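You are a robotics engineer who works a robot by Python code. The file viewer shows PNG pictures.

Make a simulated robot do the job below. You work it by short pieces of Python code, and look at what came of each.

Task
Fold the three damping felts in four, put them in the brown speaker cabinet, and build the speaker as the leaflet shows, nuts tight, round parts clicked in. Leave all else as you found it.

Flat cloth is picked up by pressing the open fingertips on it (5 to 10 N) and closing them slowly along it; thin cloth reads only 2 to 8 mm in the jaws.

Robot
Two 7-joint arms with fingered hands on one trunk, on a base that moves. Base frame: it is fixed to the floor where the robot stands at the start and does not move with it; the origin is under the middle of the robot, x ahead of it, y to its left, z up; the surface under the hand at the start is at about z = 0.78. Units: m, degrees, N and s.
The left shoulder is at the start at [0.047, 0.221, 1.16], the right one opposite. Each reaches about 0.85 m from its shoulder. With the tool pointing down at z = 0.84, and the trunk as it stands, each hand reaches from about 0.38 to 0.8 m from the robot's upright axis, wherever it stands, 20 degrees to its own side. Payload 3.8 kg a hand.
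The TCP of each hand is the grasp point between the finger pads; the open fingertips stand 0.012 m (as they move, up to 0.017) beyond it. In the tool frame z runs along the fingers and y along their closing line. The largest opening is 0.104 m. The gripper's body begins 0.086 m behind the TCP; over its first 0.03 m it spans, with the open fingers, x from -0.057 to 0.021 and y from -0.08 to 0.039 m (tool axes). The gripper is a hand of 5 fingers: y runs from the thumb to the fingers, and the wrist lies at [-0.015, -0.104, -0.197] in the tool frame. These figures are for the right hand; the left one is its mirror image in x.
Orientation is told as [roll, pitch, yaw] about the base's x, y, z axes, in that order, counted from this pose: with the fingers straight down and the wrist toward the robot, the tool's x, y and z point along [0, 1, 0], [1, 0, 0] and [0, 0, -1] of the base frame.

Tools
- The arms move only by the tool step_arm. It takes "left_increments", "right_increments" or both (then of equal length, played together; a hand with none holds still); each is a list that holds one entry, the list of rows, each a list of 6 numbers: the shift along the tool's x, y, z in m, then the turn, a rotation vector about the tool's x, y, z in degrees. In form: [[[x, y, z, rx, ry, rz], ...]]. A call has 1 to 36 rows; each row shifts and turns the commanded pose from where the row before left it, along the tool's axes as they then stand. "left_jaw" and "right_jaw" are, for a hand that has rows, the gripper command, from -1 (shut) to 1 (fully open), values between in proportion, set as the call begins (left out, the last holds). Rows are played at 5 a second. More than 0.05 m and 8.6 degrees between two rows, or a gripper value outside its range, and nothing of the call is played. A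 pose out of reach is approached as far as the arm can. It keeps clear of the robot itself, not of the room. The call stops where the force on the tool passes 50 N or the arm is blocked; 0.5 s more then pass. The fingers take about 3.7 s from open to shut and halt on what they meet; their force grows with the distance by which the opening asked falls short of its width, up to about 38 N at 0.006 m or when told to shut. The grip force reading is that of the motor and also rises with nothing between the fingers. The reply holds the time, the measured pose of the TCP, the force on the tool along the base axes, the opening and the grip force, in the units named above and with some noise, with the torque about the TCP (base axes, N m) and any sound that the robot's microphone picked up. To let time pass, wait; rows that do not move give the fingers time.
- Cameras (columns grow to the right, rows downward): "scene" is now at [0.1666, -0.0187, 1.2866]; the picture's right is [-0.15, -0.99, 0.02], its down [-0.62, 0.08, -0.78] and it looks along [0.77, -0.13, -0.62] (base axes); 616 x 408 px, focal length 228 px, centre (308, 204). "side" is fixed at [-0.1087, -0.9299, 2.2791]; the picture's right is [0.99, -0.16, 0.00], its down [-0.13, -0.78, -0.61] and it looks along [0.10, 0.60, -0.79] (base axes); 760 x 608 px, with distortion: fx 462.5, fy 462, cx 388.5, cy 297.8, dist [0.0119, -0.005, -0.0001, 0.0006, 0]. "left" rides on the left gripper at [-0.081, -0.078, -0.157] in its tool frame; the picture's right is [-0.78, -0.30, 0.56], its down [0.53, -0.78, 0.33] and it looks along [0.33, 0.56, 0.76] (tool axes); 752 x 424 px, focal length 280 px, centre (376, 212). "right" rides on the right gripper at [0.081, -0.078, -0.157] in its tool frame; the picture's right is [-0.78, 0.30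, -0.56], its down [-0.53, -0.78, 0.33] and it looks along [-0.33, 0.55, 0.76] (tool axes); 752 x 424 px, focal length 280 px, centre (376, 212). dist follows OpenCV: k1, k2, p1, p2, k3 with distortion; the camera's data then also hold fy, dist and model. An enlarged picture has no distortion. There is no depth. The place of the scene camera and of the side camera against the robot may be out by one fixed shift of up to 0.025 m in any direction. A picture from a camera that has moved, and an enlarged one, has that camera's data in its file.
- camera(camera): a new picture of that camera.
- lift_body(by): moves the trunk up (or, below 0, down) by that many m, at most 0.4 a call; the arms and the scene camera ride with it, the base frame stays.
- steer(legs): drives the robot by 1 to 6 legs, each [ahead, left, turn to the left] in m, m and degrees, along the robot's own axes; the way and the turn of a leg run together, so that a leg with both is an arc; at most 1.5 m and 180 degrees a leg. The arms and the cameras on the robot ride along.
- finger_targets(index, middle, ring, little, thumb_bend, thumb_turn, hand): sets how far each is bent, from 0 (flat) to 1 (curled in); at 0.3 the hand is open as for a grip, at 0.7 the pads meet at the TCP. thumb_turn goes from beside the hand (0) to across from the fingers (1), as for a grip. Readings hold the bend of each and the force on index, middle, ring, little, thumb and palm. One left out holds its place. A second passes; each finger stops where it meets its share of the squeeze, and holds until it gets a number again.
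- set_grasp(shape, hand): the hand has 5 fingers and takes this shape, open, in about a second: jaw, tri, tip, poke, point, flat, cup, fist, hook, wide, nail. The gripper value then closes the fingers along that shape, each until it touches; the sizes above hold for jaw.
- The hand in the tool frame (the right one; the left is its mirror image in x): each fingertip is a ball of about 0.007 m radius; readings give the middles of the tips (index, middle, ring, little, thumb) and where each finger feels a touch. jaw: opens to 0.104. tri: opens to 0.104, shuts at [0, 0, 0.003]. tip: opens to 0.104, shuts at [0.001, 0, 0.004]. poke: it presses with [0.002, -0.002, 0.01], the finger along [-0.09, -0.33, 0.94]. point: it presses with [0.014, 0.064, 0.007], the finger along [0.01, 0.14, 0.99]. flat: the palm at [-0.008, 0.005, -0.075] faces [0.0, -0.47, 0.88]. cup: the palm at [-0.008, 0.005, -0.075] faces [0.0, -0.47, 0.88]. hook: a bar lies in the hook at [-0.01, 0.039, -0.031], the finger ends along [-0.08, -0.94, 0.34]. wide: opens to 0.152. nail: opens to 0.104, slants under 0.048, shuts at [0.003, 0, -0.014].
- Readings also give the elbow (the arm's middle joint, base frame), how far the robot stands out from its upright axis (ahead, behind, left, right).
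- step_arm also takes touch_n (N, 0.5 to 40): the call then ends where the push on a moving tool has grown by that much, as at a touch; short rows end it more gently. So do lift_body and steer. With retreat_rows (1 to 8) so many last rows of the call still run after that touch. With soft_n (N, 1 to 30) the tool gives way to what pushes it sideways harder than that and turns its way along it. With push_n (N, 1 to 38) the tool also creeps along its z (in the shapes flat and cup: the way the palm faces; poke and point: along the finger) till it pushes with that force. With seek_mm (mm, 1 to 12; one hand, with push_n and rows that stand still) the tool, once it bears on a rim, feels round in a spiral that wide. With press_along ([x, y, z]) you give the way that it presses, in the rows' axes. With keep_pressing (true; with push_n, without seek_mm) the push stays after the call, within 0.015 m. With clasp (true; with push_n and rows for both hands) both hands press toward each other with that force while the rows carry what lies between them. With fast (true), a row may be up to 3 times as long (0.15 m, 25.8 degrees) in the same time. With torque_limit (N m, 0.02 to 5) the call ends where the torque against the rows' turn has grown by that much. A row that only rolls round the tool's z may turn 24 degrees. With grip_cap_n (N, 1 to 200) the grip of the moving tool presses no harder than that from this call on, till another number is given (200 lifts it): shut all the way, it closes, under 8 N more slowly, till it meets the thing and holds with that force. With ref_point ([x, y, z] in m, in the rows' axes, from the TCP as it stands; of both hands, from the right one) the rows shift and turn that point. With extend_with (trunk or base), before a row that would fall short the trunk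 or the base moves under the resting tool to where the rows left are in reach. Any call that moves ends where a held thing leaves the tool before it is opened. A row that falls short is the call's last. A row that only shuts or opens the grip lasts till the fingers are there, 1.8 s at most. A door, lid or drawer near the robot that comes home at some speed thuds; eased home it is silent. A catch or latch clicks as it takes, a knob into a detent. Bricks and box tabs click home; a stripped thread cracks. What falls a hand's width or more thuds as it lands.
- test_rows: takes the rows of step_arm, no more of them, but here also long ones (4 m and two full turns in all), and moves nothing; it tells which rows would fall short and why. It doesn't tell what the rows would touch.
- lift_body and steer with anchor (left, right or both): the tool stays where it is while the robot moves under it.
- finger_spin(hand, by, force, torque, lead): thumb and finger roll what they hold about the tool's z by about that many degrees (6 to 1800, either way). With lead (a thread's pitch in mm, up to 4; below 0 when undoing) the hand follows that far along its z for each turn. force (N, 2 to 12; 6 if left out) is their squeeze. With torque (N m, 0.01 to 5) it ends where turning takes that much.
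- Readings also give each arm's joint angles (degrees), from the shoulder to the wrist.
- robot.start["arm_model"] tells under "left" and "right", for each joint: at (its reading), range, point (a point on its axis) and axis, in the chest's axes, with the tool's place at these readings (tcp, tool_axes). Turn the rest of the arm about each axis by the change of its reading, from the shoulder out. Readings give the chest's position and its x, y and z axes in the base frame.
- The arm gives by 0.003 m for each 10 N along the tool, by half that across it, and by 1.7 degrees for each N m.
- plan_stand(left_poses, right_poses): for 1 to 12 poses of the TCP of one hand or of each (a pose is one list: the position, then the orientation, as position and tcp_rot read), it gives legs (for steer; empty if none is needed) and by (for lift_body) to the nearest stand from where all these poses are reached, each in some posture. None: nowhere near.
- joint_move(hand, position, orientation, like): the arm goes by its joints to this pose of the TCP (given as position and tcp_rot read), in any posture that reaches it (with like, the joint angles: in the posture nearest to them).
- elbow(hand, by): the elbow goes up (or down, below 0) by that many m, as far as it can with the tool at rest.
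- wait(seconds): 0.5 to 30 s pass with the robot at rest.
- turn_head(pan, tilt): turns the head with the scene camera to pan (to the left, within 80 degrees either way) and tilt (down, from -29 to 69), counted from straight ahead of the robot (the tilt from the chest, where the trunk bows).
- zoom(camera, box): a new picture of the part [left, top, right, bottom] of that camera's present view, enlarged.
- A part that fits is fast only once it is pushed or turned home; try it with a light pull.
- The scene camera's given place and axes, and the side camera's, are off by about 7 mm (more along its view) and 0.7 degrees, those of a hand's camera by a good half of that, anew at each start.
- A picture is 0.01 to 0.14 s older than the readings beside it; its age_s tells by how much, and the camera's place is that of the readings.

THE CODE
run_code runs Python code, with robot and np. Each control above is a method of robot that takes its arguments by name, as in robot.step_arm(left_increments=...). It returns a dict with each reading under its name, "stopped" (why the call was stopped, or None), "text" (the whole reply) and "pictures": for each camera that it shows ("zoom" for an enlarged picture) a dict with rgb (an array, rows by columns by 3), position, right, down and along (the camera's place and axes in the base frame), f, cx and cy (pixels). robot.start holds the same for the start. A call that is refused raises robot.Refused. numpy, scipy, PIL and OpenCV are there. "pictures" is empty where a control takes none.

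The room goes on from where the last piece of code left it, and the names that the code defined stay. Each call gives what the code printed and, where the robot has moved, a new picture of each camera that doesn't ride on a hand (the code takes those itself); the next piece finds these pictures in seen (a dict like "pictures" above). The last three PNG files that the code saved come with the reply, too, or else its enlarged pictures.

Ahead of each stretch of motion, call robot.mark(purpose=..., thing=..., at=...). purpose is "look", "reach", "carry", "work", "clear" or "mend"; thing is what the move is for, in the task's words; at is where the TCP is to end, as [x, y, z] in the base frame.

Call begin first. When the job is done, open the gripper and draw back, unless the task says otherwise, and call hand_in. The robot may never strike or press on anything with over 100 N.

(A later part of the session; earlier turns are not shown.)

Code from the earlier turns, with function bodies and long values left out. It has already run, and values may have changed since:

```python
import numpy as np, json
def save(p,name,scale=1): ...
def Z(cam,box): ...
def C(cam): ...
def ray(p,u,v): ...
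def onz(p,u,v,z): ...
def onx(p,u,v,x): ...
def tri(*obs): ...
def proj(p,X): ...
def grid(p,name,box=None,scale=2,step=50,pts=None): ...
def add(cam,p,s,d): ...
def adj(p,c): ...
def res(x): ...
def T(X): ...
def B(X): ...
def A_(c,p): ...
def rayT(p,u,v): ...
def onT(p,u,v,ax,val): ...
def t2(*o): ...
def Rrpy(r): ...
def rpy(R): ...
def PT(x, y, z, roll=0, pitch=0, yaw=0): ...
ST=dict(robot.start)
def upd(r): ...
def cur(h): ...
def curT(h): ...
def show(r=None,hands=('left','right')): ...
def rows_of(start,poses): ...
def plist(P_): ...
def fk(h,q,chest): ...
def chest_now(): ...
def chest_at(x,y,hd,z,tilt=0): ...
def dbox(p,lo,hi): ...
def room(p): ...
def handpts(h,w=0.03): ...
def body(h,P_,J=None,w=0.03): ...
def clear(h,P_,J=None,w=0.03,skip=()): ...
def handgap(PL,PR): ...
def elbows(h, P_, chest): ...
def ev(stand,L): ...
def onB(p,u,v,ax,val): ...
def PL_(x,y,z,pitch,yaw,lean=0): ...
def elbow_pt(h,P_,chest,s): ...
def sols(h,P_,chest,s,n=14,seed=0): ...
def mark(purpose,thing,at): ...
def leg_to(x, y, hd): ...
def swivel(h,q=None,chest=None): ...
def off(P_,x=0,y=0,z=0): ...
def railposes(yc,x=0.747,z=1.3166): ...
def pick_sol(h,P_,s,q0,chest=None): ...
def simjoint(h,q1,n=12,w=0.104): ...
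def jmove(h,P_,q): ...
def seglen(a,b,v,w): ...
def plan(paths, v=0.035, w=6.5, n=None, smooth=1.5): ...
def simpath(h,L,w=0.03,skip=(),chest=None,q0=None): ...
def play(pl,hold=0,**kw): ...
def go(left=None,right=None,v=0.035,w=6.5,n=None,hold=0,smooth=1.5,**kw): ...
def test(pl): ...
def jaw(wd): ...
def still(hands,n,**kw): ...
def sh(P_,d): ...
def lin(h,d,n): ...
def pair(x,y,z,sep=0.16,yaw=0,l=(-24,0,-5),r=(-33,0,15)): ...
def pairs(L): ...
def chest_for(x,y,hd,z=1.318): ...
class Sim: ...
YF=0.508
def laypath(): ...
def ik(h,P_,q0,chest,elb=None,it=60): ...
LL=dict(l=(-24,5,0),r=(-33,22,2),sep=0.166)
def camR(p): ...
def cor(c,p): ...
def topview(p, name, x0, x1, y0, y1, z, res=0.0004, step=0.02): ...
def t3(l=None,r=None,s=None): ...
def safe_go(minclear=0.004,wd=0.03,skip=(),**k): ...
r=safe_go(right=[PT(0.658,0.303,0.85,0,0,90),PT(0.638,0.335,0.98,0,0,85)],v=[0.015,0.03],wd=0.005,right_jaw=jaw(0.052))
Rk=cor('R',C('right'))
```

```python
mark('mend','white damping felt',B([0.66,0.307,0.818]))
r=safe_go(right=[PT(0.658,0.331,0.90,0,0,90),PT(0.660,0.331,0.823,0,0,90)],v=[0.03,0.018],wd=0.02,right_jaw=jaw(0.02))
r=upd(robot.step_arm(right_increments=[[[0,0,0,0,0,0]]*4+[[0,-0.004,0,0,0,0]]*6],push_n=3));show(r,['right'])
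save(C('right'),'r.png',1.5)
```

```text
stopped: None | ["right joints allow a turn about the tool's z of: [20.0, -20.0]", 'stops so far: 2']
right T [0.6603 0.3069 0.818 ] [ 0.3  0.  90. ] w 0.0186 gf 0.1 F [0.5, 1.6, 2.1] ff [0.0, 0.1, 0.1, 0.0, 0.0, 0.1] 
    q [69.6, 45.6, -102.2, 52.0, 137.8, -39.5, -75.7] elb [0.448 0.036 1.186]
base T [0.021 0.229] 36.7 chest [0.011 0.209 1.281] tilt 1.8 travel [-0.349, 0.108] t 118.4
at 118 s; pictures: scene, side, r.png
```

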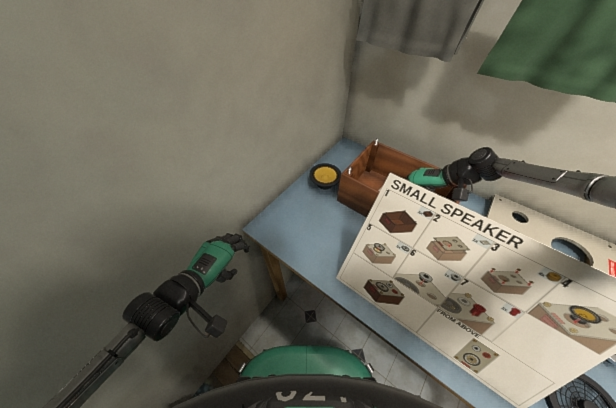

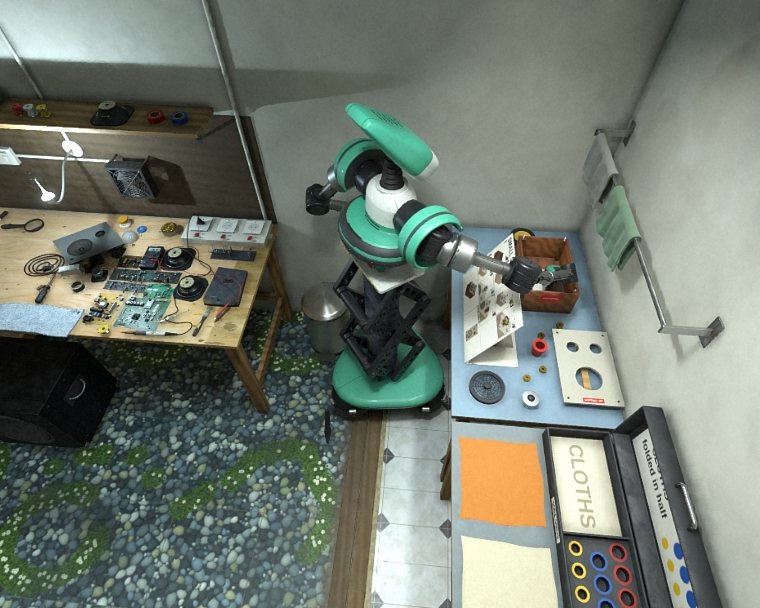

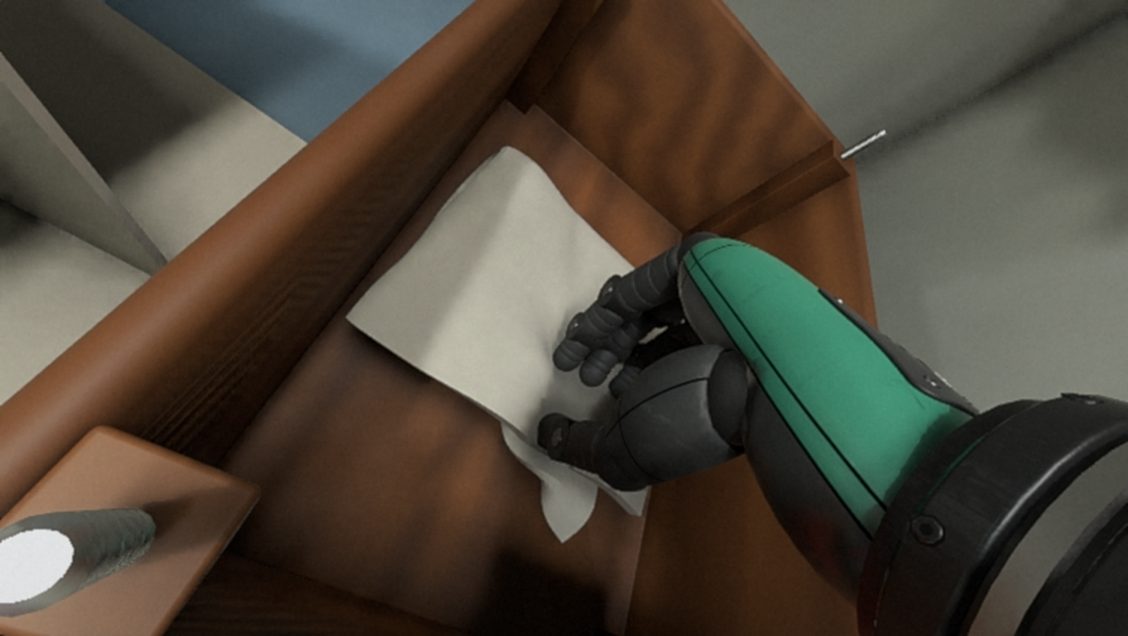

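```python
mark('clear','white damping felt',B([0.64,0.335,1.0]))
r=safe_go(right=[PT(0.658,0.307,0.85,0,0,90),PT(0.638,0.335,0.99,0,0,85)],v=[0.015,0.03],wd=0.03,right_jaw=jaw(0.052));show(r,['right'])
Rk=cor('R',C('right'));topview(Rk,'b.png',0.53,0.76,0.18,0.5,0.81)
```

```text
stopped: None | ["right joints allow a turn about the tool's z of: [20.0, -70.0]", 'stops so far: 2']
right T [0.6368 0.3347 0.9891] [-0.2  0.  84.8] w 0.0524 gf 0.0 F [0.1, 0.0, 0.2] ff [0.0, 0.0, 0.1, 0.1, 0.0, 0.1] 
    q [98.3, 58.4, -114.2, 82.7, 118.7, -40.1, -38.8] elb [ 0.452 -0.018  1.285]
base T [0.021 0.229] 36.7 chest [0.012 0.209 1.281] tilt 1.8 travel [-0.349, 0.108] t 120.7
at 121 s; pictures: scene, side, b.png
```

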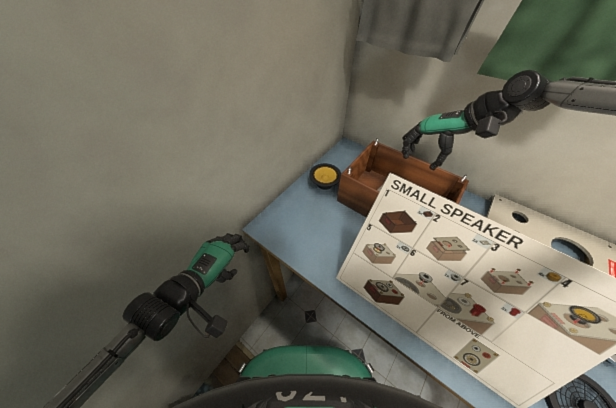

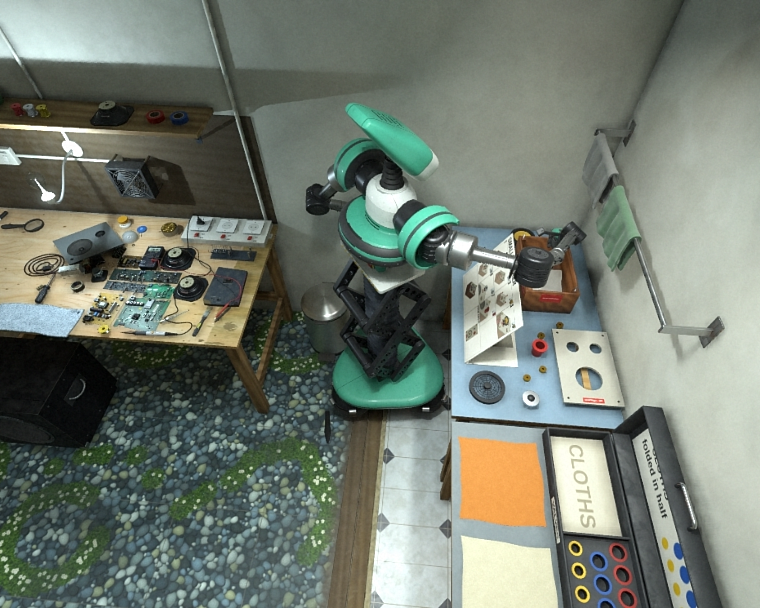

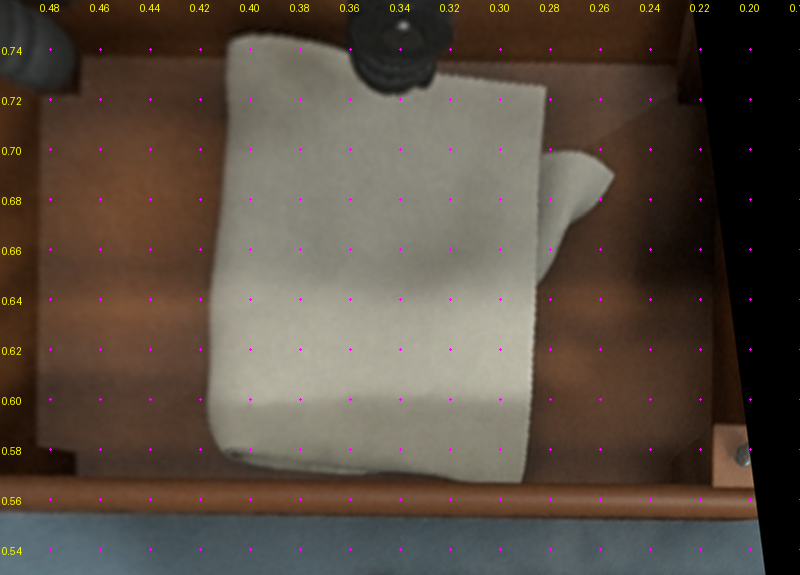

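```python
def railposes(yc,x=0.748,z=1.3166,pl=-29,pr=-37):
    return PL_(x,yc+0.08,z,pl,0,-5),PL_(x,yc-0.08,z,pr,0,15)
RL=dict(l=(-29,0,-5),r=(-37,0,15))
GST=(0.035,0.225,9)
def simcycle(s,yc,G,first=True):
    s.go('up',{'left':[PL_(0.26,0.57,0.98,-24,20),PL_(0.38,0.565,1.2,-28,25),pair(0.49,0.49,1.385,0.2,22,**RL)[0]],'right':[PT(0.60,0.33,1.12,0,-10,70),PL_(0.55,0.37,1.28,-28,45,8),pair(0.49,0.49,1.385,0.2,22,**RL)[1]]},w=0.052,v=0.045)
    s.stand(*G);GL,GR=railposes(yc)
    s.go('app',{'left':[off(GL,z=-0.075),GL],'right':[off(GR,z=-0.075),GR]},w=0.052,skip=('rail',))
    s.go('off',pairs([pair(0.715,yc,1.405,**RL),pair(0.64,yc-0.03,1.42,**RL),pair(0.55,G[1]+0.0+0.5*np.sin(np.radians(G[2]-6)),1.33,0.166,G[2]-15,l=(-25,2,-3),r=(-34,8,10))]),skip=('rail',))
    s.stand(0.022,0.229,36.7);s.go('lay',laypath(),skip=('table',))
    s.go('pinch',{'left':[PL_(0.27,0.585,0.84,-24,6),PL_(0.23,0.58,0.85,-24,10),PL_(0.2,0.575,0.85,-24,15)],'right':[PL_(0.27,0.42,0.87,-30,30),PT(0.35,0.49,0.90,0,-5,75),PT(0.38,0.51,0.80,0,0,88)]},skip=('table',),w=0.06)
    s.go('cab',{'right':[PT(0.375,0.51,0.95,0,0,90),PT(0.45,0.48,1.09,0,0,90),PT(0.64,0.28,1.08,0,10,90),PT(0.64,0.28,0.94,0,15,90),PT(0.64,0.42,0.84,0,3,90)]})
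with Sim() as s: simcycle(s,0.4815,GST)
```

```text
up l (0.018, 'wallL', 9) row 15 / 16 err 0.0086 [  69   -6  -13  102   12 -101   13] (11.5, 0.439)
   up r (0.093, 'rail', 18) row 1 / 16 err 0.0 [ 140   59 -103  125   54  -72   87] (102.5, 0.34)
      gap 0.045
stand 0.035 0.225 9 [([0.58, 0.35, 1.38, -5.59, -28.67, -5.5], (0.148, 'wallL', 20)), ([0.56, 0.15, 1.39, 14.68, -37.81, -5.5], (0.186, 'rail', 9))]
   app l (0.015, 'wallL', 18) row 9 / 12 err 0.0002 [ 80   7   0  53  20 -67 -11] (1.4, 0.581)
   app r (0.075, 'wallB', 9) row 11 / 12 err 0.0 [ 115    2 -106   55   48  -49   87] (114.0, 0.578)
      gap 0.007
   off l (0.018, 'wallL', 18) row 0 / 14 err 0.0002 [  62   -6  -18  108    8 -104   16] (14.7, 0.412)
   off r (0.087, 'wallB', 9) row 0 / 14 err 0.0001 [ 136   59 -105  130   52  -70   88] (104.2, 0.316)
      gap 0.007
stand 0.022 0.229 36.7 [([0.44, 0.57, 1.33, -3.89, -24.81, 23.64], (0.037, 'wallL', 9)), ([0.5, 0.42, 1.33, 10.42, -34.36, 29.48], (0.195, 'rail', 9))]
   lay l (0.017, 'wallL', 9) row 7 / 19 err 0.0002 [ -8  23 -17 103  40 -27 -25] (28.3, 0.435)
   lay r (0.009, 'leaf', 10) row 11 / 19 err 0.0 [  67    2 -137  100    4 -110  145] (95.4, 0.446)
      gap 0.014
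   pinch l (0.017, 'wallL', 9) row 0 / 15 err 0.0001 [-36  20  -3 125  31 -25 -19] (27.9, 0.338)
   pinch r (0.014, 'leaf', 18) row 14 / 15 err 0.0001 [  93   11 -144   86   12  -12  101] (134.0, 0.493)
      gap 0.023
   cab r (0.01, 'cab', 0) row 27 / 28 err 0.0002 [  78   29 -115   44  141  -38  -64] (115.0, 0.598)
at 121 s; pictures: none, as the robot has not moved
```

```python
GL,GR=railposes(0.4815)
mark('reach','grey damping felt',GR[0])
r=upd(robot.set_grasp(shape='tri',hand='right'));print(ST['right_fingertips'],ST['right_bend'],ST['right_width'])
def hands_up():
    return safe_go(left=[PL_(0.26,0.57,0.98,-24,20),PL_(0.38,0.56,1.2,-28,25),pair(0.50,0.485,1.385,0.2,24,**RL)[0]],right=[PT(0.60,0.33,1.12,0,-10,70),PL_(0.56,0.37,1.28,-28,45,8),pair(0.50,0.485,1.385,0.2,24,**RL)[1]],wd=0.052,v=0.045,left_jaw=jaw(0.052),right_jaw=jaw(0.052))
r=hands_up();show(r);print(ST['right_fingertips'])
r=upd(robot.steer(legs=[leg_to(*GST)]));show(r)
```

```text
[[0.0086, 0.0565, 0.0039], [-0.0089, 0.0577, 0.0044], [-0.0246, -0.0069, -0.0506], [-0.0377, -0.0083, -0.0573], [0.0002, -0.0593, 0.0014]] [0.31, 0.31, 0.92, 0.93, 0.33, 0.97] 0.0984
stopped: stopped in row 15 (left hand): the arm was blocked; the commanded pose is now the measured one | ["left joints allow a turn about the tool's z of: [200.0, -30.0]", "right joints allow a turn about the tool's z of: [120.0, -210.0]", 'the left forearm leant on something, up to 32 N', 'stops so far: 3', 'stopped in row 15 (left hand): the arm was blocked; the commanded pose is now the measured one']
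left T [0.4276 0.5677 1.3087] [ -2.6 -28.1  24.4] w 0.0509 gf 0.1 F [0.3, 0.9, 0.2] ff [0.1, 0.0, 0.0, 0.1, 0.0, 0.0] 
    q [62.3, 13.3, -28.9, 114.7, 21.4, -96.8, 31.5] elb [0.083 0.618 1.157]
right T [0.5467 0.3837 1.3426] [ 11.9 -33.5  32.5] w 0.0517 gf 0.0 F [0.1, 0.3, -0.1] ff [0.0, 0.1, 0.0, 0.0, 0.0, 0.0] 
    q [133.6, 66.9, -103.6, 124.7, 56.9, -60.3, 74.4] elb [ 0.413 -0.075  1.365]
base T [0.021 0.229] 36.7 chest [0.012 0.208 1.28 ] tilt 1.8 travel [-0.348, 0.108] t 125.0
Traceback (most recent call last):
  File "code57", line 7, in <module>
    r=hands_up();show(r);print(ST['right_fingertips'])
  File "code57", line 6, in hands_up
    return safe_go(left=[PL_(0.26,0.57,0.98,-24,20),PL_(0.38,0.56,1.2,-28,25),pair(0.50,0.485,1.385,0.2,24,**RL)[0]],right=[PT(0.60,0.33,1.12,0,-10,70),PL_(0.56,0.37,1.28,-28,45,8),pair(0.50,0.485,1.385,0.2,24,**RL)[1]],wd=0.052,v=0.045,left_jaw=jaw(0.052),right_jaw=jaw(0.052))
  File "code52", line 9, in safe_go
    if r['stopped']: show(r);raise Exception('stopped')
                             ^^^^^^^^^^^^^^^^^^^^^^^^^^
Exception: stopped
at 125 s; pictures: scene, side
```

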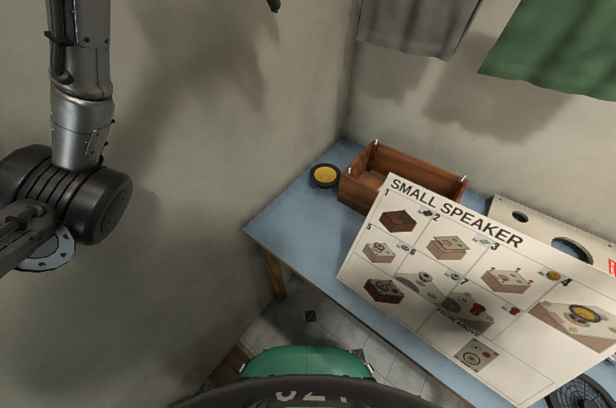

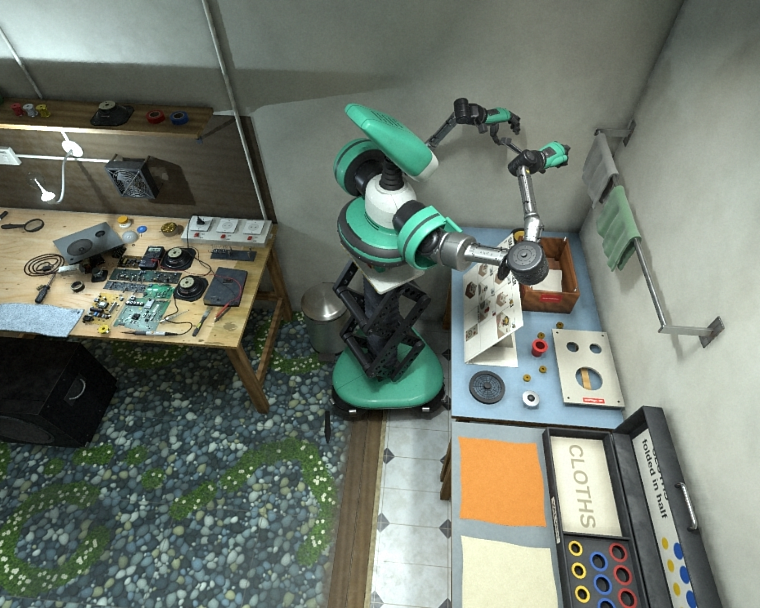

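```python
print(swivel('left'))
mark('mend','grey damping felt',B([0.4276,0.5677,1.3087]))
r=upd(robot.elbow(hand='left',by=-0.035));show(r,['left']);print(swivel('left'))
if T(ST['left_elbow'])[1]<0.585:
    mark('reach','grey damping felt',GL[0])
    r=upd(robot.steer(legs=[leg_to(*GST)]));show(r)
    pl=plan({'left':[off(GL,z=-0.11),off(GL,z=-0.06)],'right':[off(GR,z=-0.11),off(GR,z=-0.06)]});print(test(pl),[simpath(h,pl[h],0.052,('rail',)) for h in pl],min(handgap(a,b) for a,b in zip(pl['left'],pl['right'])))
```

```text
(34.9, 0.386)
stopped: None | ['the left forearm leant on something, up to 5 N', 'stops so far: 3']
left T [0.4273 0.5695 1.3082] [ -2.8 -28.   24.4] w 0.0509 gf 0.1 F [0.9, 0.7, -0.1] ff [0.0, 0.0, 0.1, 0.0, 0.0, 0.1] 
    q [54.9, -3.6, -18.2, 114.7, 6.3, -100.8, 15.1] elb [0.121 0.545 1.124]
base T [0.021 0.229] 36.7 chest [0.012 0.209 1.28 ] tilt 1.9 travel [-0.348, 0.108] t 126.2
(13.8, 0.386)
stopped: None | ['stops so far: 3']
left T [0.5496 0.3485 1.3075] [ -2.9 -27.9  -2.3] w 0.0509 gf 0.0 F [1.2, 0.3, -0.3] ff [0.0, 0.0, 0.1, 0.0, 0.1, 0.0] 
    q [55.7, -4.2, -19.3, 113.0, 5.7, -100.5, 15.7] elb [0.269 0.46  1.128]
right T [0.5736 0.1305 1.3426] [ 11.7 -33.5   5.9] w 0.0517 gf 0.1 F [0.3, -0.1, 0.1] ff [0.0, 0.0, 0.1, 0.0, 0.1, 0.1] 
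    q [133.3, 68.1, -103.8, 124.0, 57.4, -59.1, 73.0] elb [ 0.245 -0.226  1.361]
base T [0.034 0.227] 10.1 chest [0.012 0.221 1.278] tilt 1.7 travel [-0.348, 0.108] t 128.6
['every row is in reach'] [{'worst': (0.012, 'wallL', 18), 'row': 9, 'n': 12, 'err': np.float64(0.0002), 'q': array([ 85.,   7.,  -0.,  54.,  21., -73.,  -9.]), 'sw': (1.1, 0.579)}, {'worst': (0.109, 'wallB', 9), 'row': 11, 'n': 12, 'err': np.float64(0.0002), 'q': array([ 120.,   10., -103.,   66.,   50.,  -55.,   86.]), 'sw': (112.9, 0.552)}] 0.03
at 129 s; pictures: scene, side
```

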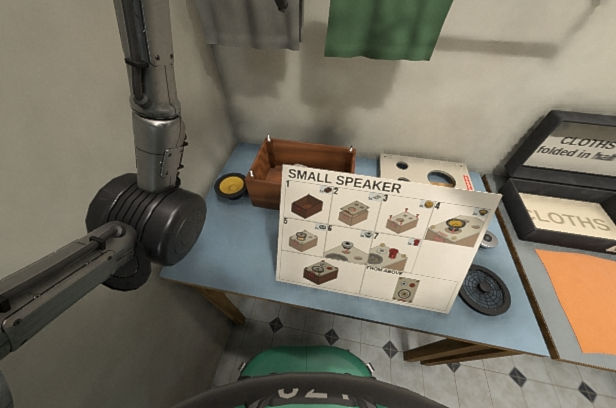

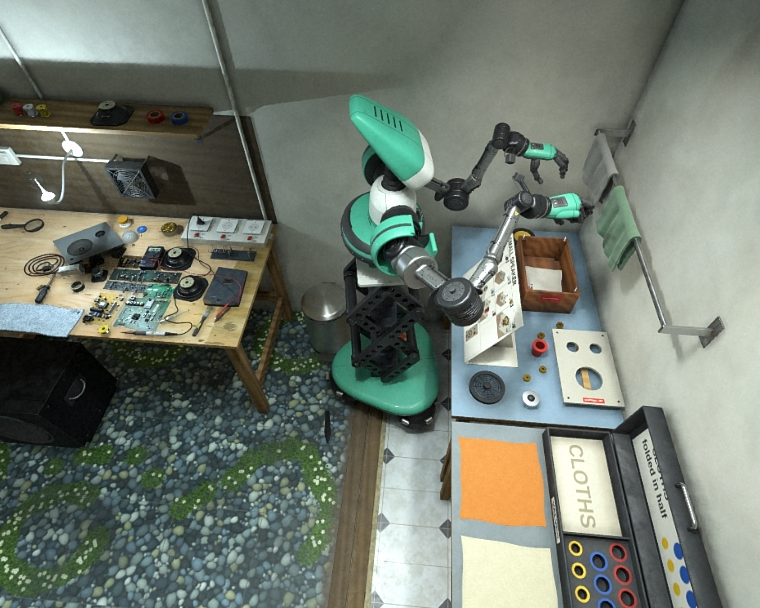

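```python
def simpath(h,L,w=0.03,skip=(),chest=None,q0=None):
    q=np.array(ST[h+'_joint angles'] if q0 is None else q0,float);chest=chest or chest_now();worst=(9,'',0);emax=0;wi=0;ey=-9
    for i,P_ in enumerate(L):
        q,e=ik(h,P_,q,chest,it=12);emax=max(emax,e)
        sw=swivel(h,q,chest)[0];d=np.clip((75-sw)*0.03,-0.9,1.4)
        p,R,J,a=fk(h,q,chest);Jm=np.vstack([np.cross(a,p-J).T,0.25*a.T]);nv=np.linalg.svd(Jm)[2][-1]
        g=(swivel(h,q+nv*3,chest)[0]-sw)/3
        if abs(g)>0.15: q,_=ik(h,P_,q+nv*d/g,chest,it=4)
        J=fk(h,q,chest)[2];c=clear(h,P_,J,w,skip);ey=max(ey,T(J[3])[1])
        if c[0]<worst[0]: worst=c;wi=i
    return dict(worst=worst,row=wi,n=len(L),err=round(float(emax),4),q=np.round(q),sw=swivel(h,q,chest)+(round(float(ey),3),))
def railposes(yc,x=0.748,z=1.3166): return PL_(x,yc+0.08,z,-29,0,-2),PL_(x,yc-0.08,z,-37,0,18)
RL=dict(l=(-29,0,-2),r=(-37,0,18))
GL,GR=railposes(0.4815);print(handgap(GL,GR))
mark('reach','grey damping felt',GL[0])
r=safe_go(left=[sh(off(GL,z=-0.10),[-0.02,-0.03,-0.01]),off(GL,z=-0.06)],right=[sh(off(GR,z=-0.10),[-0.02,-0.03,-0.01]),off(GR,z=-0.06)],wd=0.052,skip=('rail',),minclear=0.01);show(r);print(swivel('left'))
railpts=[B([0.7472,y,1.3166]) for y in(0.308,0.335,0.365,0.4015,0.5615,0.598,0.62)]
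L1=C('left');R1=C('right')
grid(L1,'l.png',scale=1.6,step=0,pts=railpts);grid(R1,'r.png',scale=1.6,step=0,pts=railpts)
```

```text
0.008
stopped: None | ["left joints allow a turn about the tool's z of: [30.0, -70.0]", "right joints allow a turn about the tool's z of: [50.0, -40.0]", 'stops so far: 3']
left T [0.7202 0.5632 1.3703] [ -2.1 -29.   -0.2] w 0.0509 gf 0.0 F [0.7, 0.4, -0.1] ff [0.1, 0.0, 0.1, 0.1, 0.1, 0.1] 
    q [86.3, 12.8, -14.7, 53.0, 29.5, -69.5, -3.2] elb [0.29  0.553 1.276]
right T [0.7162 0.3819 1.362 ] [ 18.2 -36.8   0. ] w 0.0517 gf 0.1 F [0.3, 0.2, 0.0] ff [0.0, 0.1, 0.0, 0.1, 0.0, 0.0] 
    q [118.5, 11.7, -101.8, 66.6, 49.1, -52.0, 86.5] elb [0.359 0.028 1.401]
base T [0.034 0.227] 10.1 chest [0.012 0.221 1.278] tilt 1.7 travel [-0.348, 0.108] t 131.8
(17.1, 0.581)
at 132 s; pictures: scene, side, l.png, r.png
```

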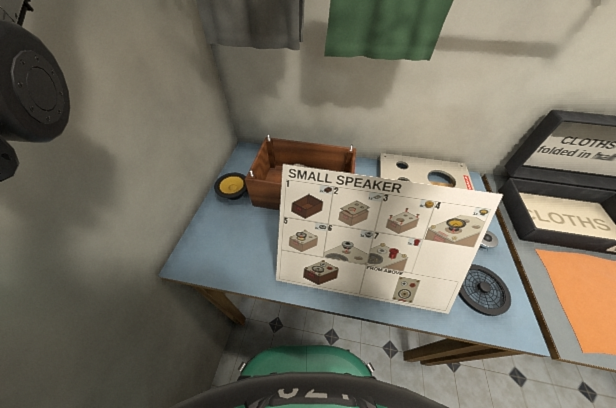

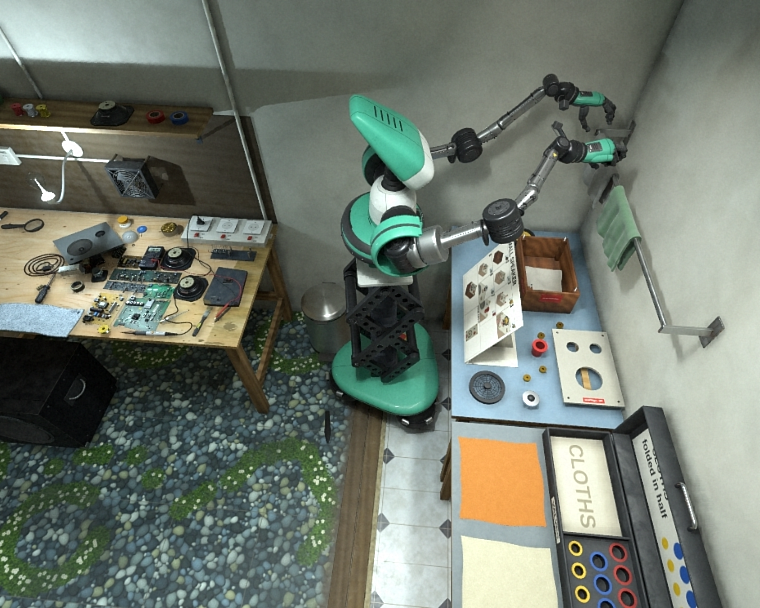

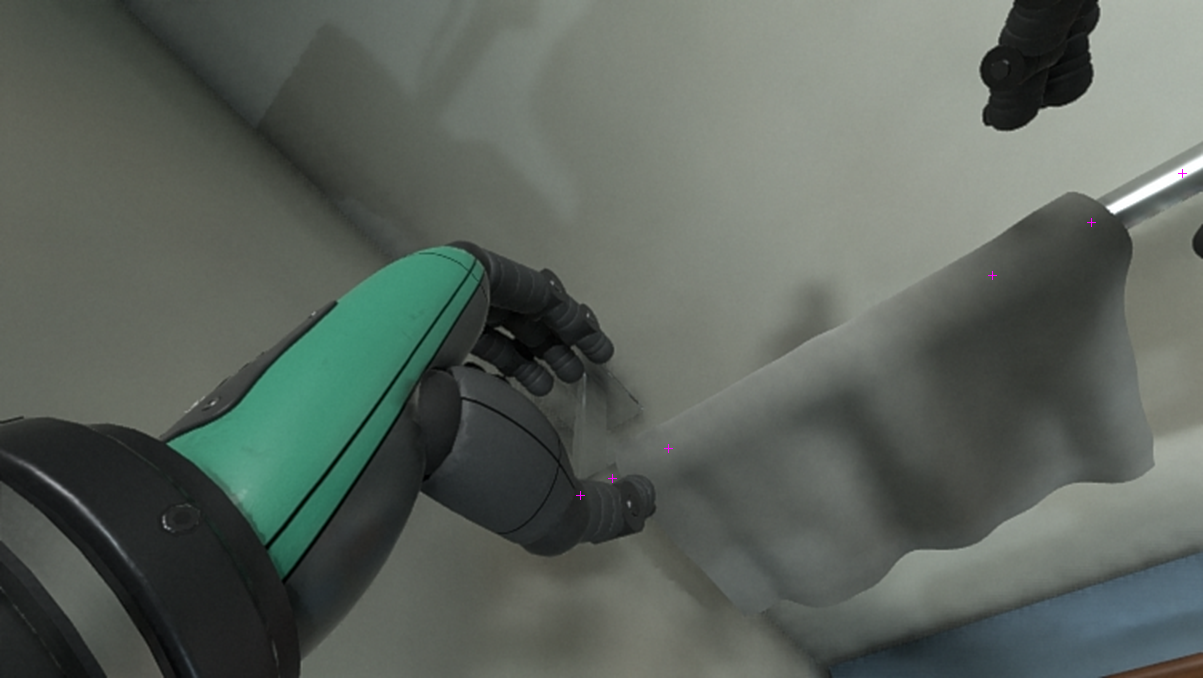

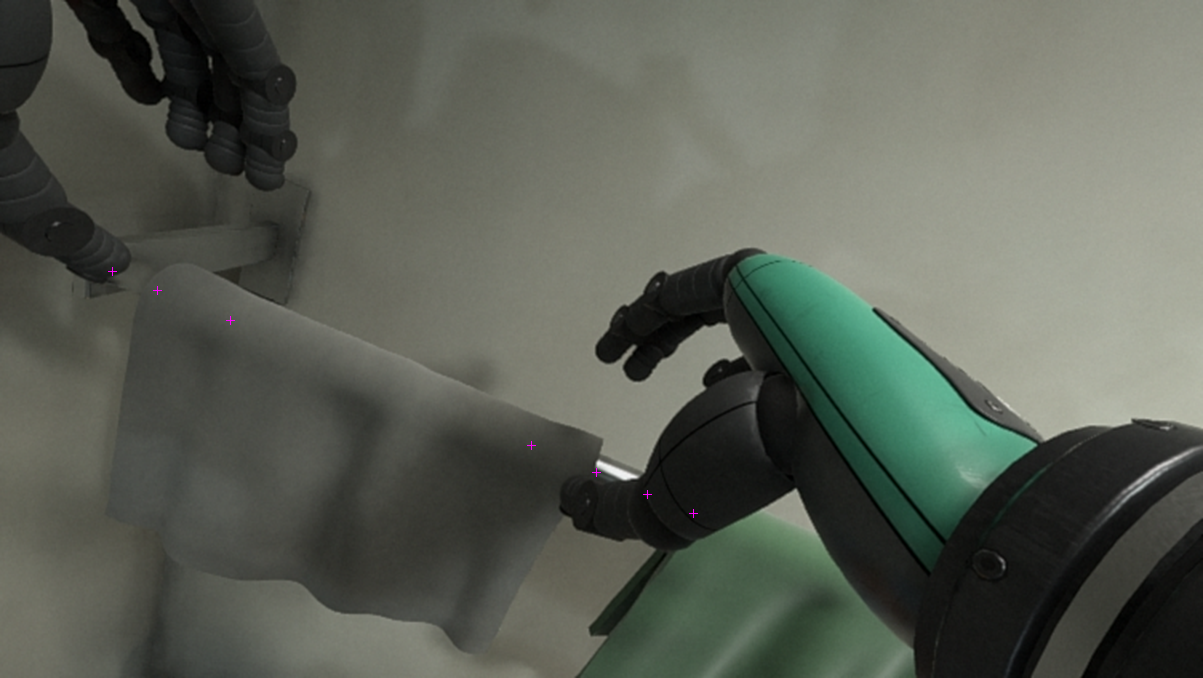

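```python
def take_from_rail(GL,GR,thing):
    r=safe_go(left=[off(GL,z=0.003)],right=[off(GR,z=0.003)],n=6,wd=0.052,skip=('rail',))
    r=still(['left','right'],7,left_jaw=-1,right_jaw=-1,grip_cap_n=8);show(r)
    mark('carry',thing,B([0.32,0.51,0.812]))
    u=np.array([-np.sin(np.radians(28)),0,np.cos(np.radians(28))])
    r=play({h:lin(h,u*0.021,14) for h in('left','right')},left_jaw=-1,right_jaw=-1);show(r)
    L2=Z('left',[250,120,560,330]);R2=Z('right',[200,120,510,330]);save(np.vstack([L2['rgb'],R2['rgb']]),'a.png',1.1)
take_from_rail(GL,GR,'grey damping felt')
```

```text
stopped: None | ["left joints allow a turn about the tool's z of: [30.0, -60.0]", "right joints allow a turn about the tool's z of: [40.0, -30.0]", 'stops so far: 3']
left T [0.7487 0.5598 1.318 ] [ -2.  -29.4   0.1] w 0.008 gf 8.3 F [0.0, 0.2, 5.7] ff [0.0, 0.0, 0.1, 0.0, 0.0, 0.0] 
    q [82.5, 11.3, -15.2, 49.1, 28.6, -61.7, -4.3] elb [0.292 0.546 1.257]
right T [0.7509 0.4013 1.3151] [ 17.8 -37.5   0.1] w 0.0125 gf 7.8 F [5.0, 0.0, 2.4] ff [0.1, 0.0, 0.0, 0.1, 0.1, 0.0] 
    q [112.6, 5.0, -104.7, 55.5, 45.4, -45.9, 88.1] elb [0.367 0.062 1.373]
base T [0.034 0.227] 10.1 chest [0.011 0.221 1.278] tilt 1.6 travel [-0.348, 0.108] t 137.0
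stopped: None | ["left joints allow a turn about the tool's z of: [30.0, -70.0]", "right joints allow a turn about the tool's z of: [40.0, -30.0]", 'stops so far: 3']
left T [0.7396 0.5597 1.3317] [ -2.1 -29.    0.3] w 0.0038 gf 8.2 F [1.2, 0.4, -0.5] ff [0.0, 0.0, 0.0, 0.0, 0.0, 0.0] 
    q [83.0, 11.7, -15.1, 51.4, 28.4, -64.6, -3.2] elb [0.291 0.549 1.26 ]
right T [0.7396 0.4027 1.3323] [ 17.7 -37.4   0.3] w 0.0061 gf 8.3 F [0.3, 0.1, 0.0] ff [0.0, 0.0, 0.1, 0.2, 0.1, 0.0] 
    q [114.3, 5.8, -103.3, 57.6, 46.7, -48.0, 86.8] elb [0.364 0.059 1.382]
base T [0.034 0.227] 10.1 chest [0.012 0.221 1.278] tilt 1.7 travel [-0.348, 0.108] t 140.3
at 140 s; pictures: scene, side, a.png
```

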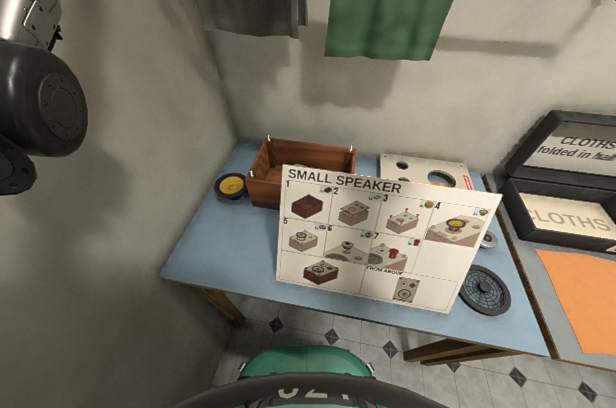

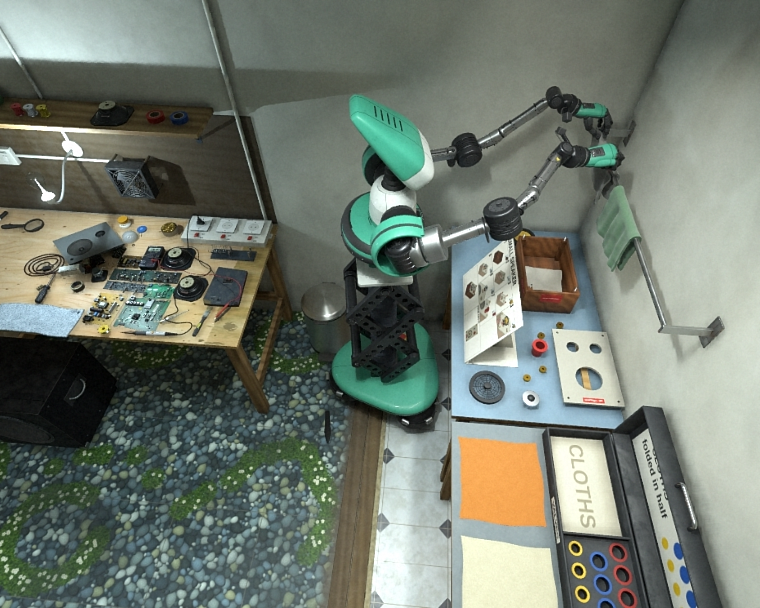

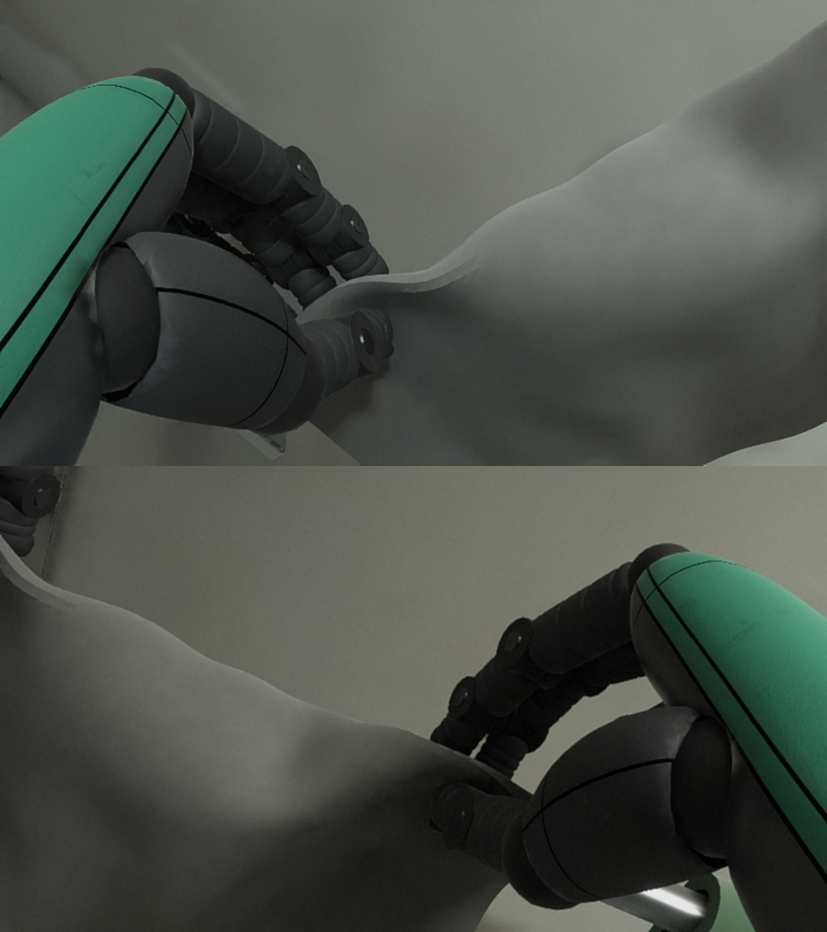

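```python
def laypath1(): return pairs([pair(0.445,YF,1.13,**LL),pair(0.47,YF,0.965,**LL)])
def laypath2(): return pairs([pair(0.405,YF,0.90,**LL),pair(0.35,YF,0.848,**LL),pair(0.316,YF,0.814,**LL)])
yc=0.4815
p=pairs([pair(0.712,yc-0.005,1.405,**RL),pair(0.64,yc-0.07,1.42,**RL),pair(0.58,0.27,1.30,0.166,-10,l=(-25,2,-2),r=(-34,10,12))])
r=safe_go(**p,v=[0.02,0.025,0.035],skip=('rail',),minclear=0.01,left_jaw=-1,right_jaw=-1,grip_cap_n=20);show(r);print(swivel('left'),swivel('right'))
for sw in (None,5):
  with Sim() as s:
    if sw is not None: s.elbow('left',sw)
    s.stand(0.022,0.229,36.7);s.go('lay1',laypath1(),v=0.04);s.go('lay2',laypath2(),v=0.016,skip=('table',))
```

```text
stopped: None | ["left joints allow a turn about the tool's z of: [130.0, -50.0]", "right joints allow a turn about the tool's z of: [100.0, -230.0]", 'stops so far: 3']
left T [0.5934 0.3516 1.2997] [ -1.9 -25.   -8.1] w 0.0023 gf 20.4 F [0.6, 0.3, -0.5] ff [0.0, 0.0, 0.0, 0.1, 0.0, 0.1] 
    q [66.9, 13.1, -30.6, 101.1, 28.5, -88.7, 25.6] elb [0.275 0.545 1.178]
right T [0.564  0.1892 1.3012] [ 12.2 -33.6  -0.3] w 0.0027 gf 20.7 F [0.1, 0.0, -0.1] ff [0.1, 0.1, 0.1, 0.1, 0.1, 0.0] 
    q [128.9, 55.4, -105.4, 126.8, 45.7, -70.2, 93.2] elb [ 0.288 -0.181  1.384]
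base T [0.034 0.227] 10.1 chest [0.011 0.221 1.278] tilt 1.6 travel [-0.348, 0.108] t 145.3
(35.5, 0.441) (103.9, 0.332)
stand 0.022 0.229 36.7 [([0.47, 0.6, 1.29, -2.18, -24.2, 18.65], (-0.021, 'wallL', 20)), ([0.52, 0.44, 1.29, 12.03, -32.83, 26.32], (0.171, 'rail', 9))]
   lay1 l (-0.037, 'wallL', 20) row 4 / 11 err 0.0 [ 36  29 -46  97  26 -41  19] (46.8, 0.456, 0.639)
   lay1 r (0.008, 'leaf', 11) row 10 / 11 err 0.0 [  87   35 -123  121    1  -95  124] (102.3, 0.358, 0.098)
      gap 0.019
   lay2 l (-0.02, 'wallL', 20) row 4 / 15 err 0.0001 [ 10  46 -47 103   2 -17  40] (61.6, 0.434, 0.622)
   lay2 r (0.009, 'leaf', 11) row 0 / 15 err 0.0001 [  56   12 -125  100  -14 -109  131] (76.9, 0.444, 0.167)
      gap 0.022
   elbow by -0.038
stand 0.022 0.229 36.7 [([0.47, 0.59, 1.29, -2.13, -24.38, 18.58], (0.011, 'wallL', 9)), ([0.52, 0.44, 1.29, 12.03, -32.83, 26.32], (0.171, 'rail', 9))]
   lay1 l (0.012, 'wallL', 9) row 0 / 11 err 0.0 [ 22  10 -24  97  24 -50  -7] (18.0, 0.456, 0.533)
   lay1 r (0.008, 'leaf', 11) row 10 / 11 err 0.0 [  87   35 -123  121    1  -95  124] (102.3, 0.358, 0.098)
      gap 0.017
   lay2 l (0.017, 'wallL', 9) row 0 / 15 err 0.0 [  1  39 -34 103  21 -19  11] (49.4, 0.434, 0.567)
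   lay2 r (0.009, 'leaf', 11) row 0 / 15 err 0.0001 [  56   12 -125  100  -14 -109  131] (76.9, 0.444, 0.167)
      gap 0.022
at 145 s; pictures: scene, side
```

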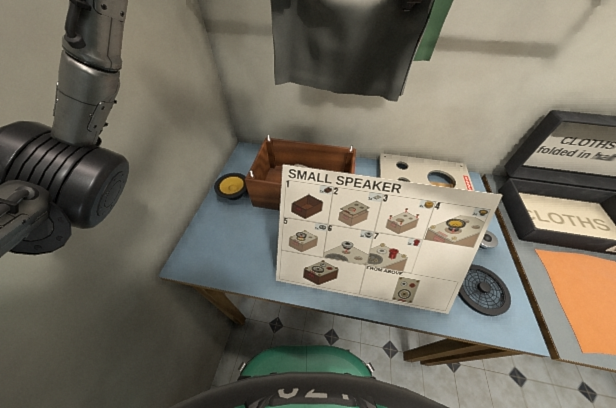

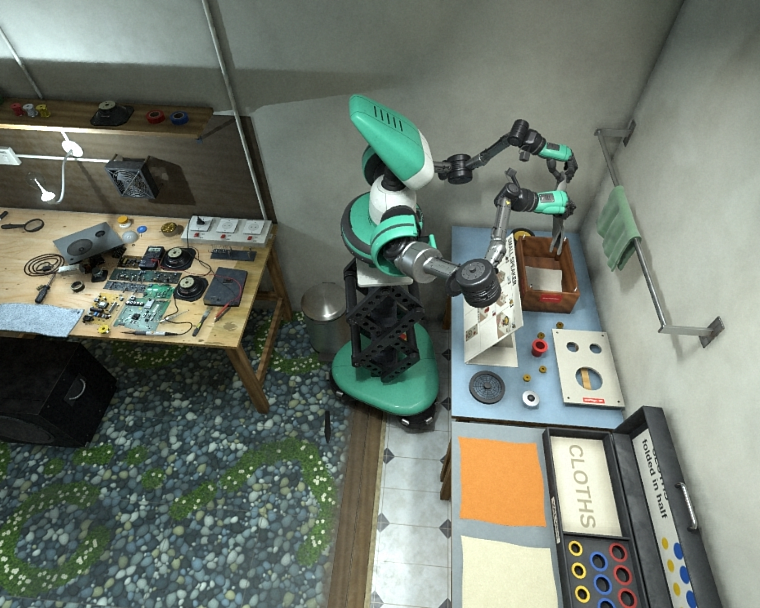

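```python
FST=(0.022,0.218,35.5)
r=upd(robot.elbow(hand='left',by=-0.036));print(swivel('left'),T(ST['left_elbow']))
with Sim() as s:
    s.stand(*FST);c=min(clear(h,cur(h),fk(h,ST[h+'_joint angles'],chest_now())[2])[0] for h in('left','right'))
assert c>0.02,c
r=upd(robot.steer(legs=[leg_to(*FST)]));show(r);assert not r['stopped']
r=safe_go(**laypath1(),v=[0.04,0.03],skip=('table',));show(r);print(swivel('left'),swivel('right'))
pl=plan(laypath2(),v=0.016);print([simpath(h,pl[h],skip=('table',)) for h in pl])
save(C('right'),'r.png',1.2)
```

```text
(14.5, 0.441) [0.2784 0.4712 1.1459]
stand 0.022 0.218 35.5 [([0.48, 0.58, 1.29, -2.24, -24.22, 17.35], (0.029, 'wallL', 9)), ([0.52, 0.42, 1.29, 12.04, -32.86, 25.14], (0.168, 'rail', 9))]
stopped: None | ['stops so far: 3']
left T [0.475  0.5688 1.3003] [ -1.9 -25.   17.1] w 0.0019 gf 19.8 F [0.8, 0.7, -0.3] ff [0.0, 0.1, 0.0, 0.0, 0.1, 0.1] 
    q [59.4, -1.6, -16.6, 102.6, 14.7, -94.8, 11.0] elb [0.134 0.546 1.143]
right T [0.5175 0.4085 1.3009] [ 12.2 -33.6  24.9] w 0.0027 gf 20.1 F [0.0, 0.3, 0.0] ff [0.0, 0.0, 0.0, 0.0, 0.0, 0.0] 
    q [129.1, 53.9, -105.0, 127.2, 45.9, -71.6, 94.1] elb [ 0.425 -0.039  1.388]
base T [0.02  0.218] 35.3 chest [0.012 0.197 1.279] tilt 1.9 travel [-0.348, 0.109] t 150.9
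stopped: None | ["left joints allow a turn about the tool's z of: [170.0, -50.0]", "right joints allow a turn about the tool's z of: [60.0, -90.0]", 'stops so far: 3']
left T [0.4682 0.5913 0.9645] [ -0.2 -24.2   5. ] w 0.0019 gf 19.6 F [0.7, 0.9, -0.4] ff [0.0, 0.1, 0.0, 0.0, 0.0, 0.0] 
    q [23.4, 18.0, -26.0, 96.8, 29.0, -46.6, -2.6] elb [-0.029  0.546  1.022]
right T [0.4689 0.4255 0.965 ] [  2.1 -33.   21.9] w 0.0027 gf 19.7 F [0.1, 0.2, -0.2] ff [0.1, 0.0, 0.1, 0.0, 0.0, 0.0] 
    q [92.5, 25.5, -128.0, 116.7, 8.0, -93.5, 128.9] elb [0.451 0.12  1.259]
base T [0.02  0.218] 35.2 chest [0.012 0.197 1.279] tilt 1.9 travel [-0.348, 0.109] t 154.6
(27.5, 0.457) (109.4, 0.377)
[{'worst': (0.017, 'wallL', 9), 'row': 0, 'n': 15, 'err': 0.0001, 'q': array([  1.,  43., -34., 102.,  22., -16.,  14.]), 'sw': (56.8, 0.437, 0.567)}, {'worst': (0.01, 'leaf', 11), 'row': 0, 'n': 15, 'err': 0.0001, 'q': array([  59.,    6., -128.,   96.,   -7., -108.,  134.]), 'sw': (82.4, 0.458, 0.173)}]
at 155 s; pictures: scene, side, r.png
```

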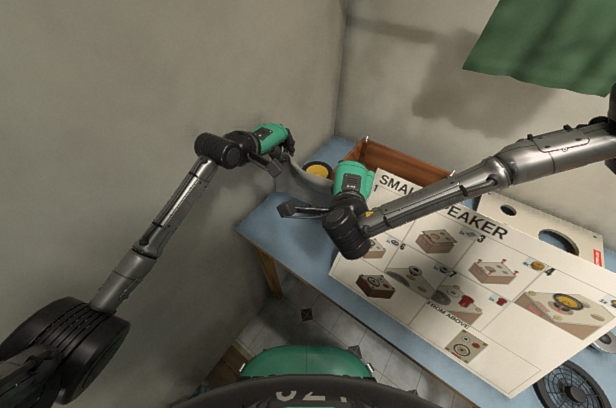

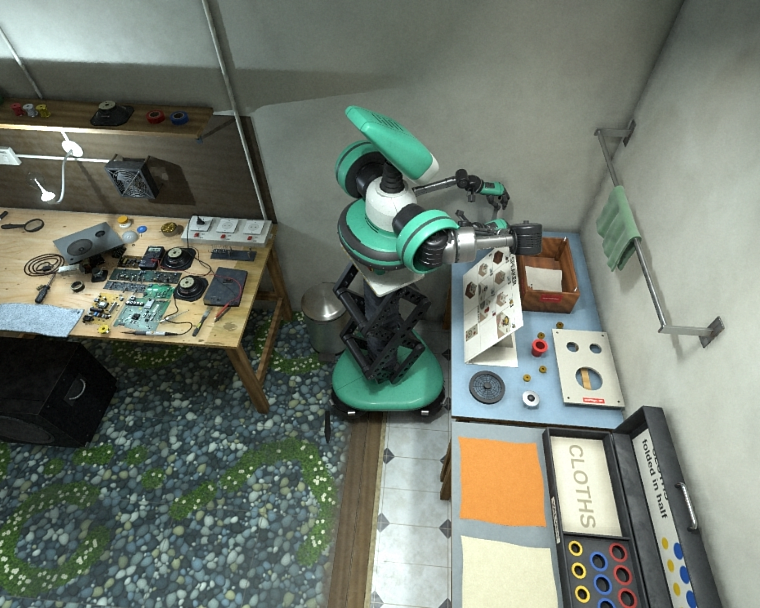

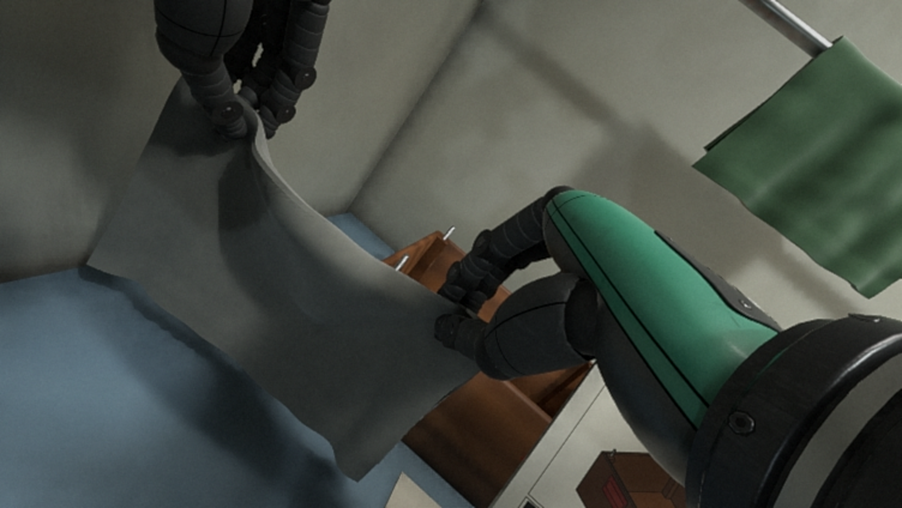

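```python
def lay_and_release(thing):
    r=safe_go(**laypath2(),v=0.016,skip=('table',));show(r)
    mark('clear',thing,B([0.372,0.51,0.885]))
    cl,cr=cur('left'),cur('right')
    r=go(left=[off(cl,z=-0.004)],right=[off(cr,z=-0.004)],n=6,left_jaw=jaw(0.045),right_jaw=jaw(0.045))
    mark('reach',thing,B([0.38,0.51,0.80]))
    r=safe_go(left=[off(cl,z=-0.05),PL_(0.25,0.58,0.865,-24,8),PL_(0.215,0.57,0.86,-24,15)],right=[off(cr,z=-0.05),PT(0.32,0.45,0.90,0,-18,50),PT(0.372,0.508,0.885,0,0,87)],v=0.025,wd=0.06,skip=('table',),right_jaw=jaw(0.06));show(r)
    Sz=cor('S',Z('scene',[180,150,400,330]));L3=cor('L',C('left'));R3=cor('R',C('right'))
    save(np.hstack([topview(p,None,0.26,0.5,0.35,0.68,0.798,0.0005) for p in(R3,Sz)]),'a.png');save(L3,'l.png',1.5)
    return Sz,L3,R3
Sz,L3,R3=lay_and_release('grey damping felt')
```

```text
stopped: None | ["left joints allow a turn about the tool's z of: [20.0, -30.0]", "right joints allow a turn about the tool's z of: [100.0, -130.0]", 'stops so far: 3']
left T [0.315  0.5912 0.814 ] [  0.3 -23.9   5. ] w 0.0019 gf 19.8 F [0.4, 0.9, -0.3] ff [0.1, 0.0, 0.1, 0.0, 0.0, 0.0] 
    q [-4.1, 35.1, -24.9, 101.6, 36.1, -19.6, -8.2] elb [-0.179  0.538  1.027]
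right T [0.3157 0.4252 0.8137] [  1.9 -32.9  21.9] w 0.0027 gf 19.4 F [-0.2, 0.1, 0.3] ff [0.0, 0.0, 0.0, 0.1, 0.0, 0.0] 
    q [50.4, 11.4, -118.2, 95.9, -18.5, -105.7, 124.3] elb [0.356 0.142 1.071]
base T [0.02  0.218] 35.2 chest [0.012 0.197 1.279] tilt 1.9 travel [-0.348, 0.109] t 158.7
stopped: None | ["left joints allow a turn about the tool's z of: [30.0, -30.0]", "right joints allow a turn about the tool's z of: [160.0, -10.0]", 'stops so far: 3']
left T [0.2149 0.5711 0.8608] [ -0.  -23.8  14.6] w 0.0452 gf 0.0 F [0.7, 0.8, -0.4] ff [0.0, 0.1, 0.1, 0.0, 0.0, 0.0] 
    q [-33.6, 30.6, -4.9, 125.5, 21.4, -23.6, 0.4] elb [-0.273  0.457  1.053]
right T [0.3724 0.5083 0.8858] [-0.1 -0.2 87. ] w 0.0581 gf 0.0 F [0.1, 0.0, 0.1] ff [0.0, 0.0, 0.0, 0.1, 0.1, 0.1] 
    q [96.8, 18.2, -129.2, 95.4, 52.0, -22.4, 56.3] elb [0.44  0.157 1.281]
base T [0.02  0.218] 35.2 chest [0.012 0.196 1.279] tilt 1.8 travel [-0.348, 0.109] t 164.5
at 164 s; pictures: scene, side, a.png, l.png
```

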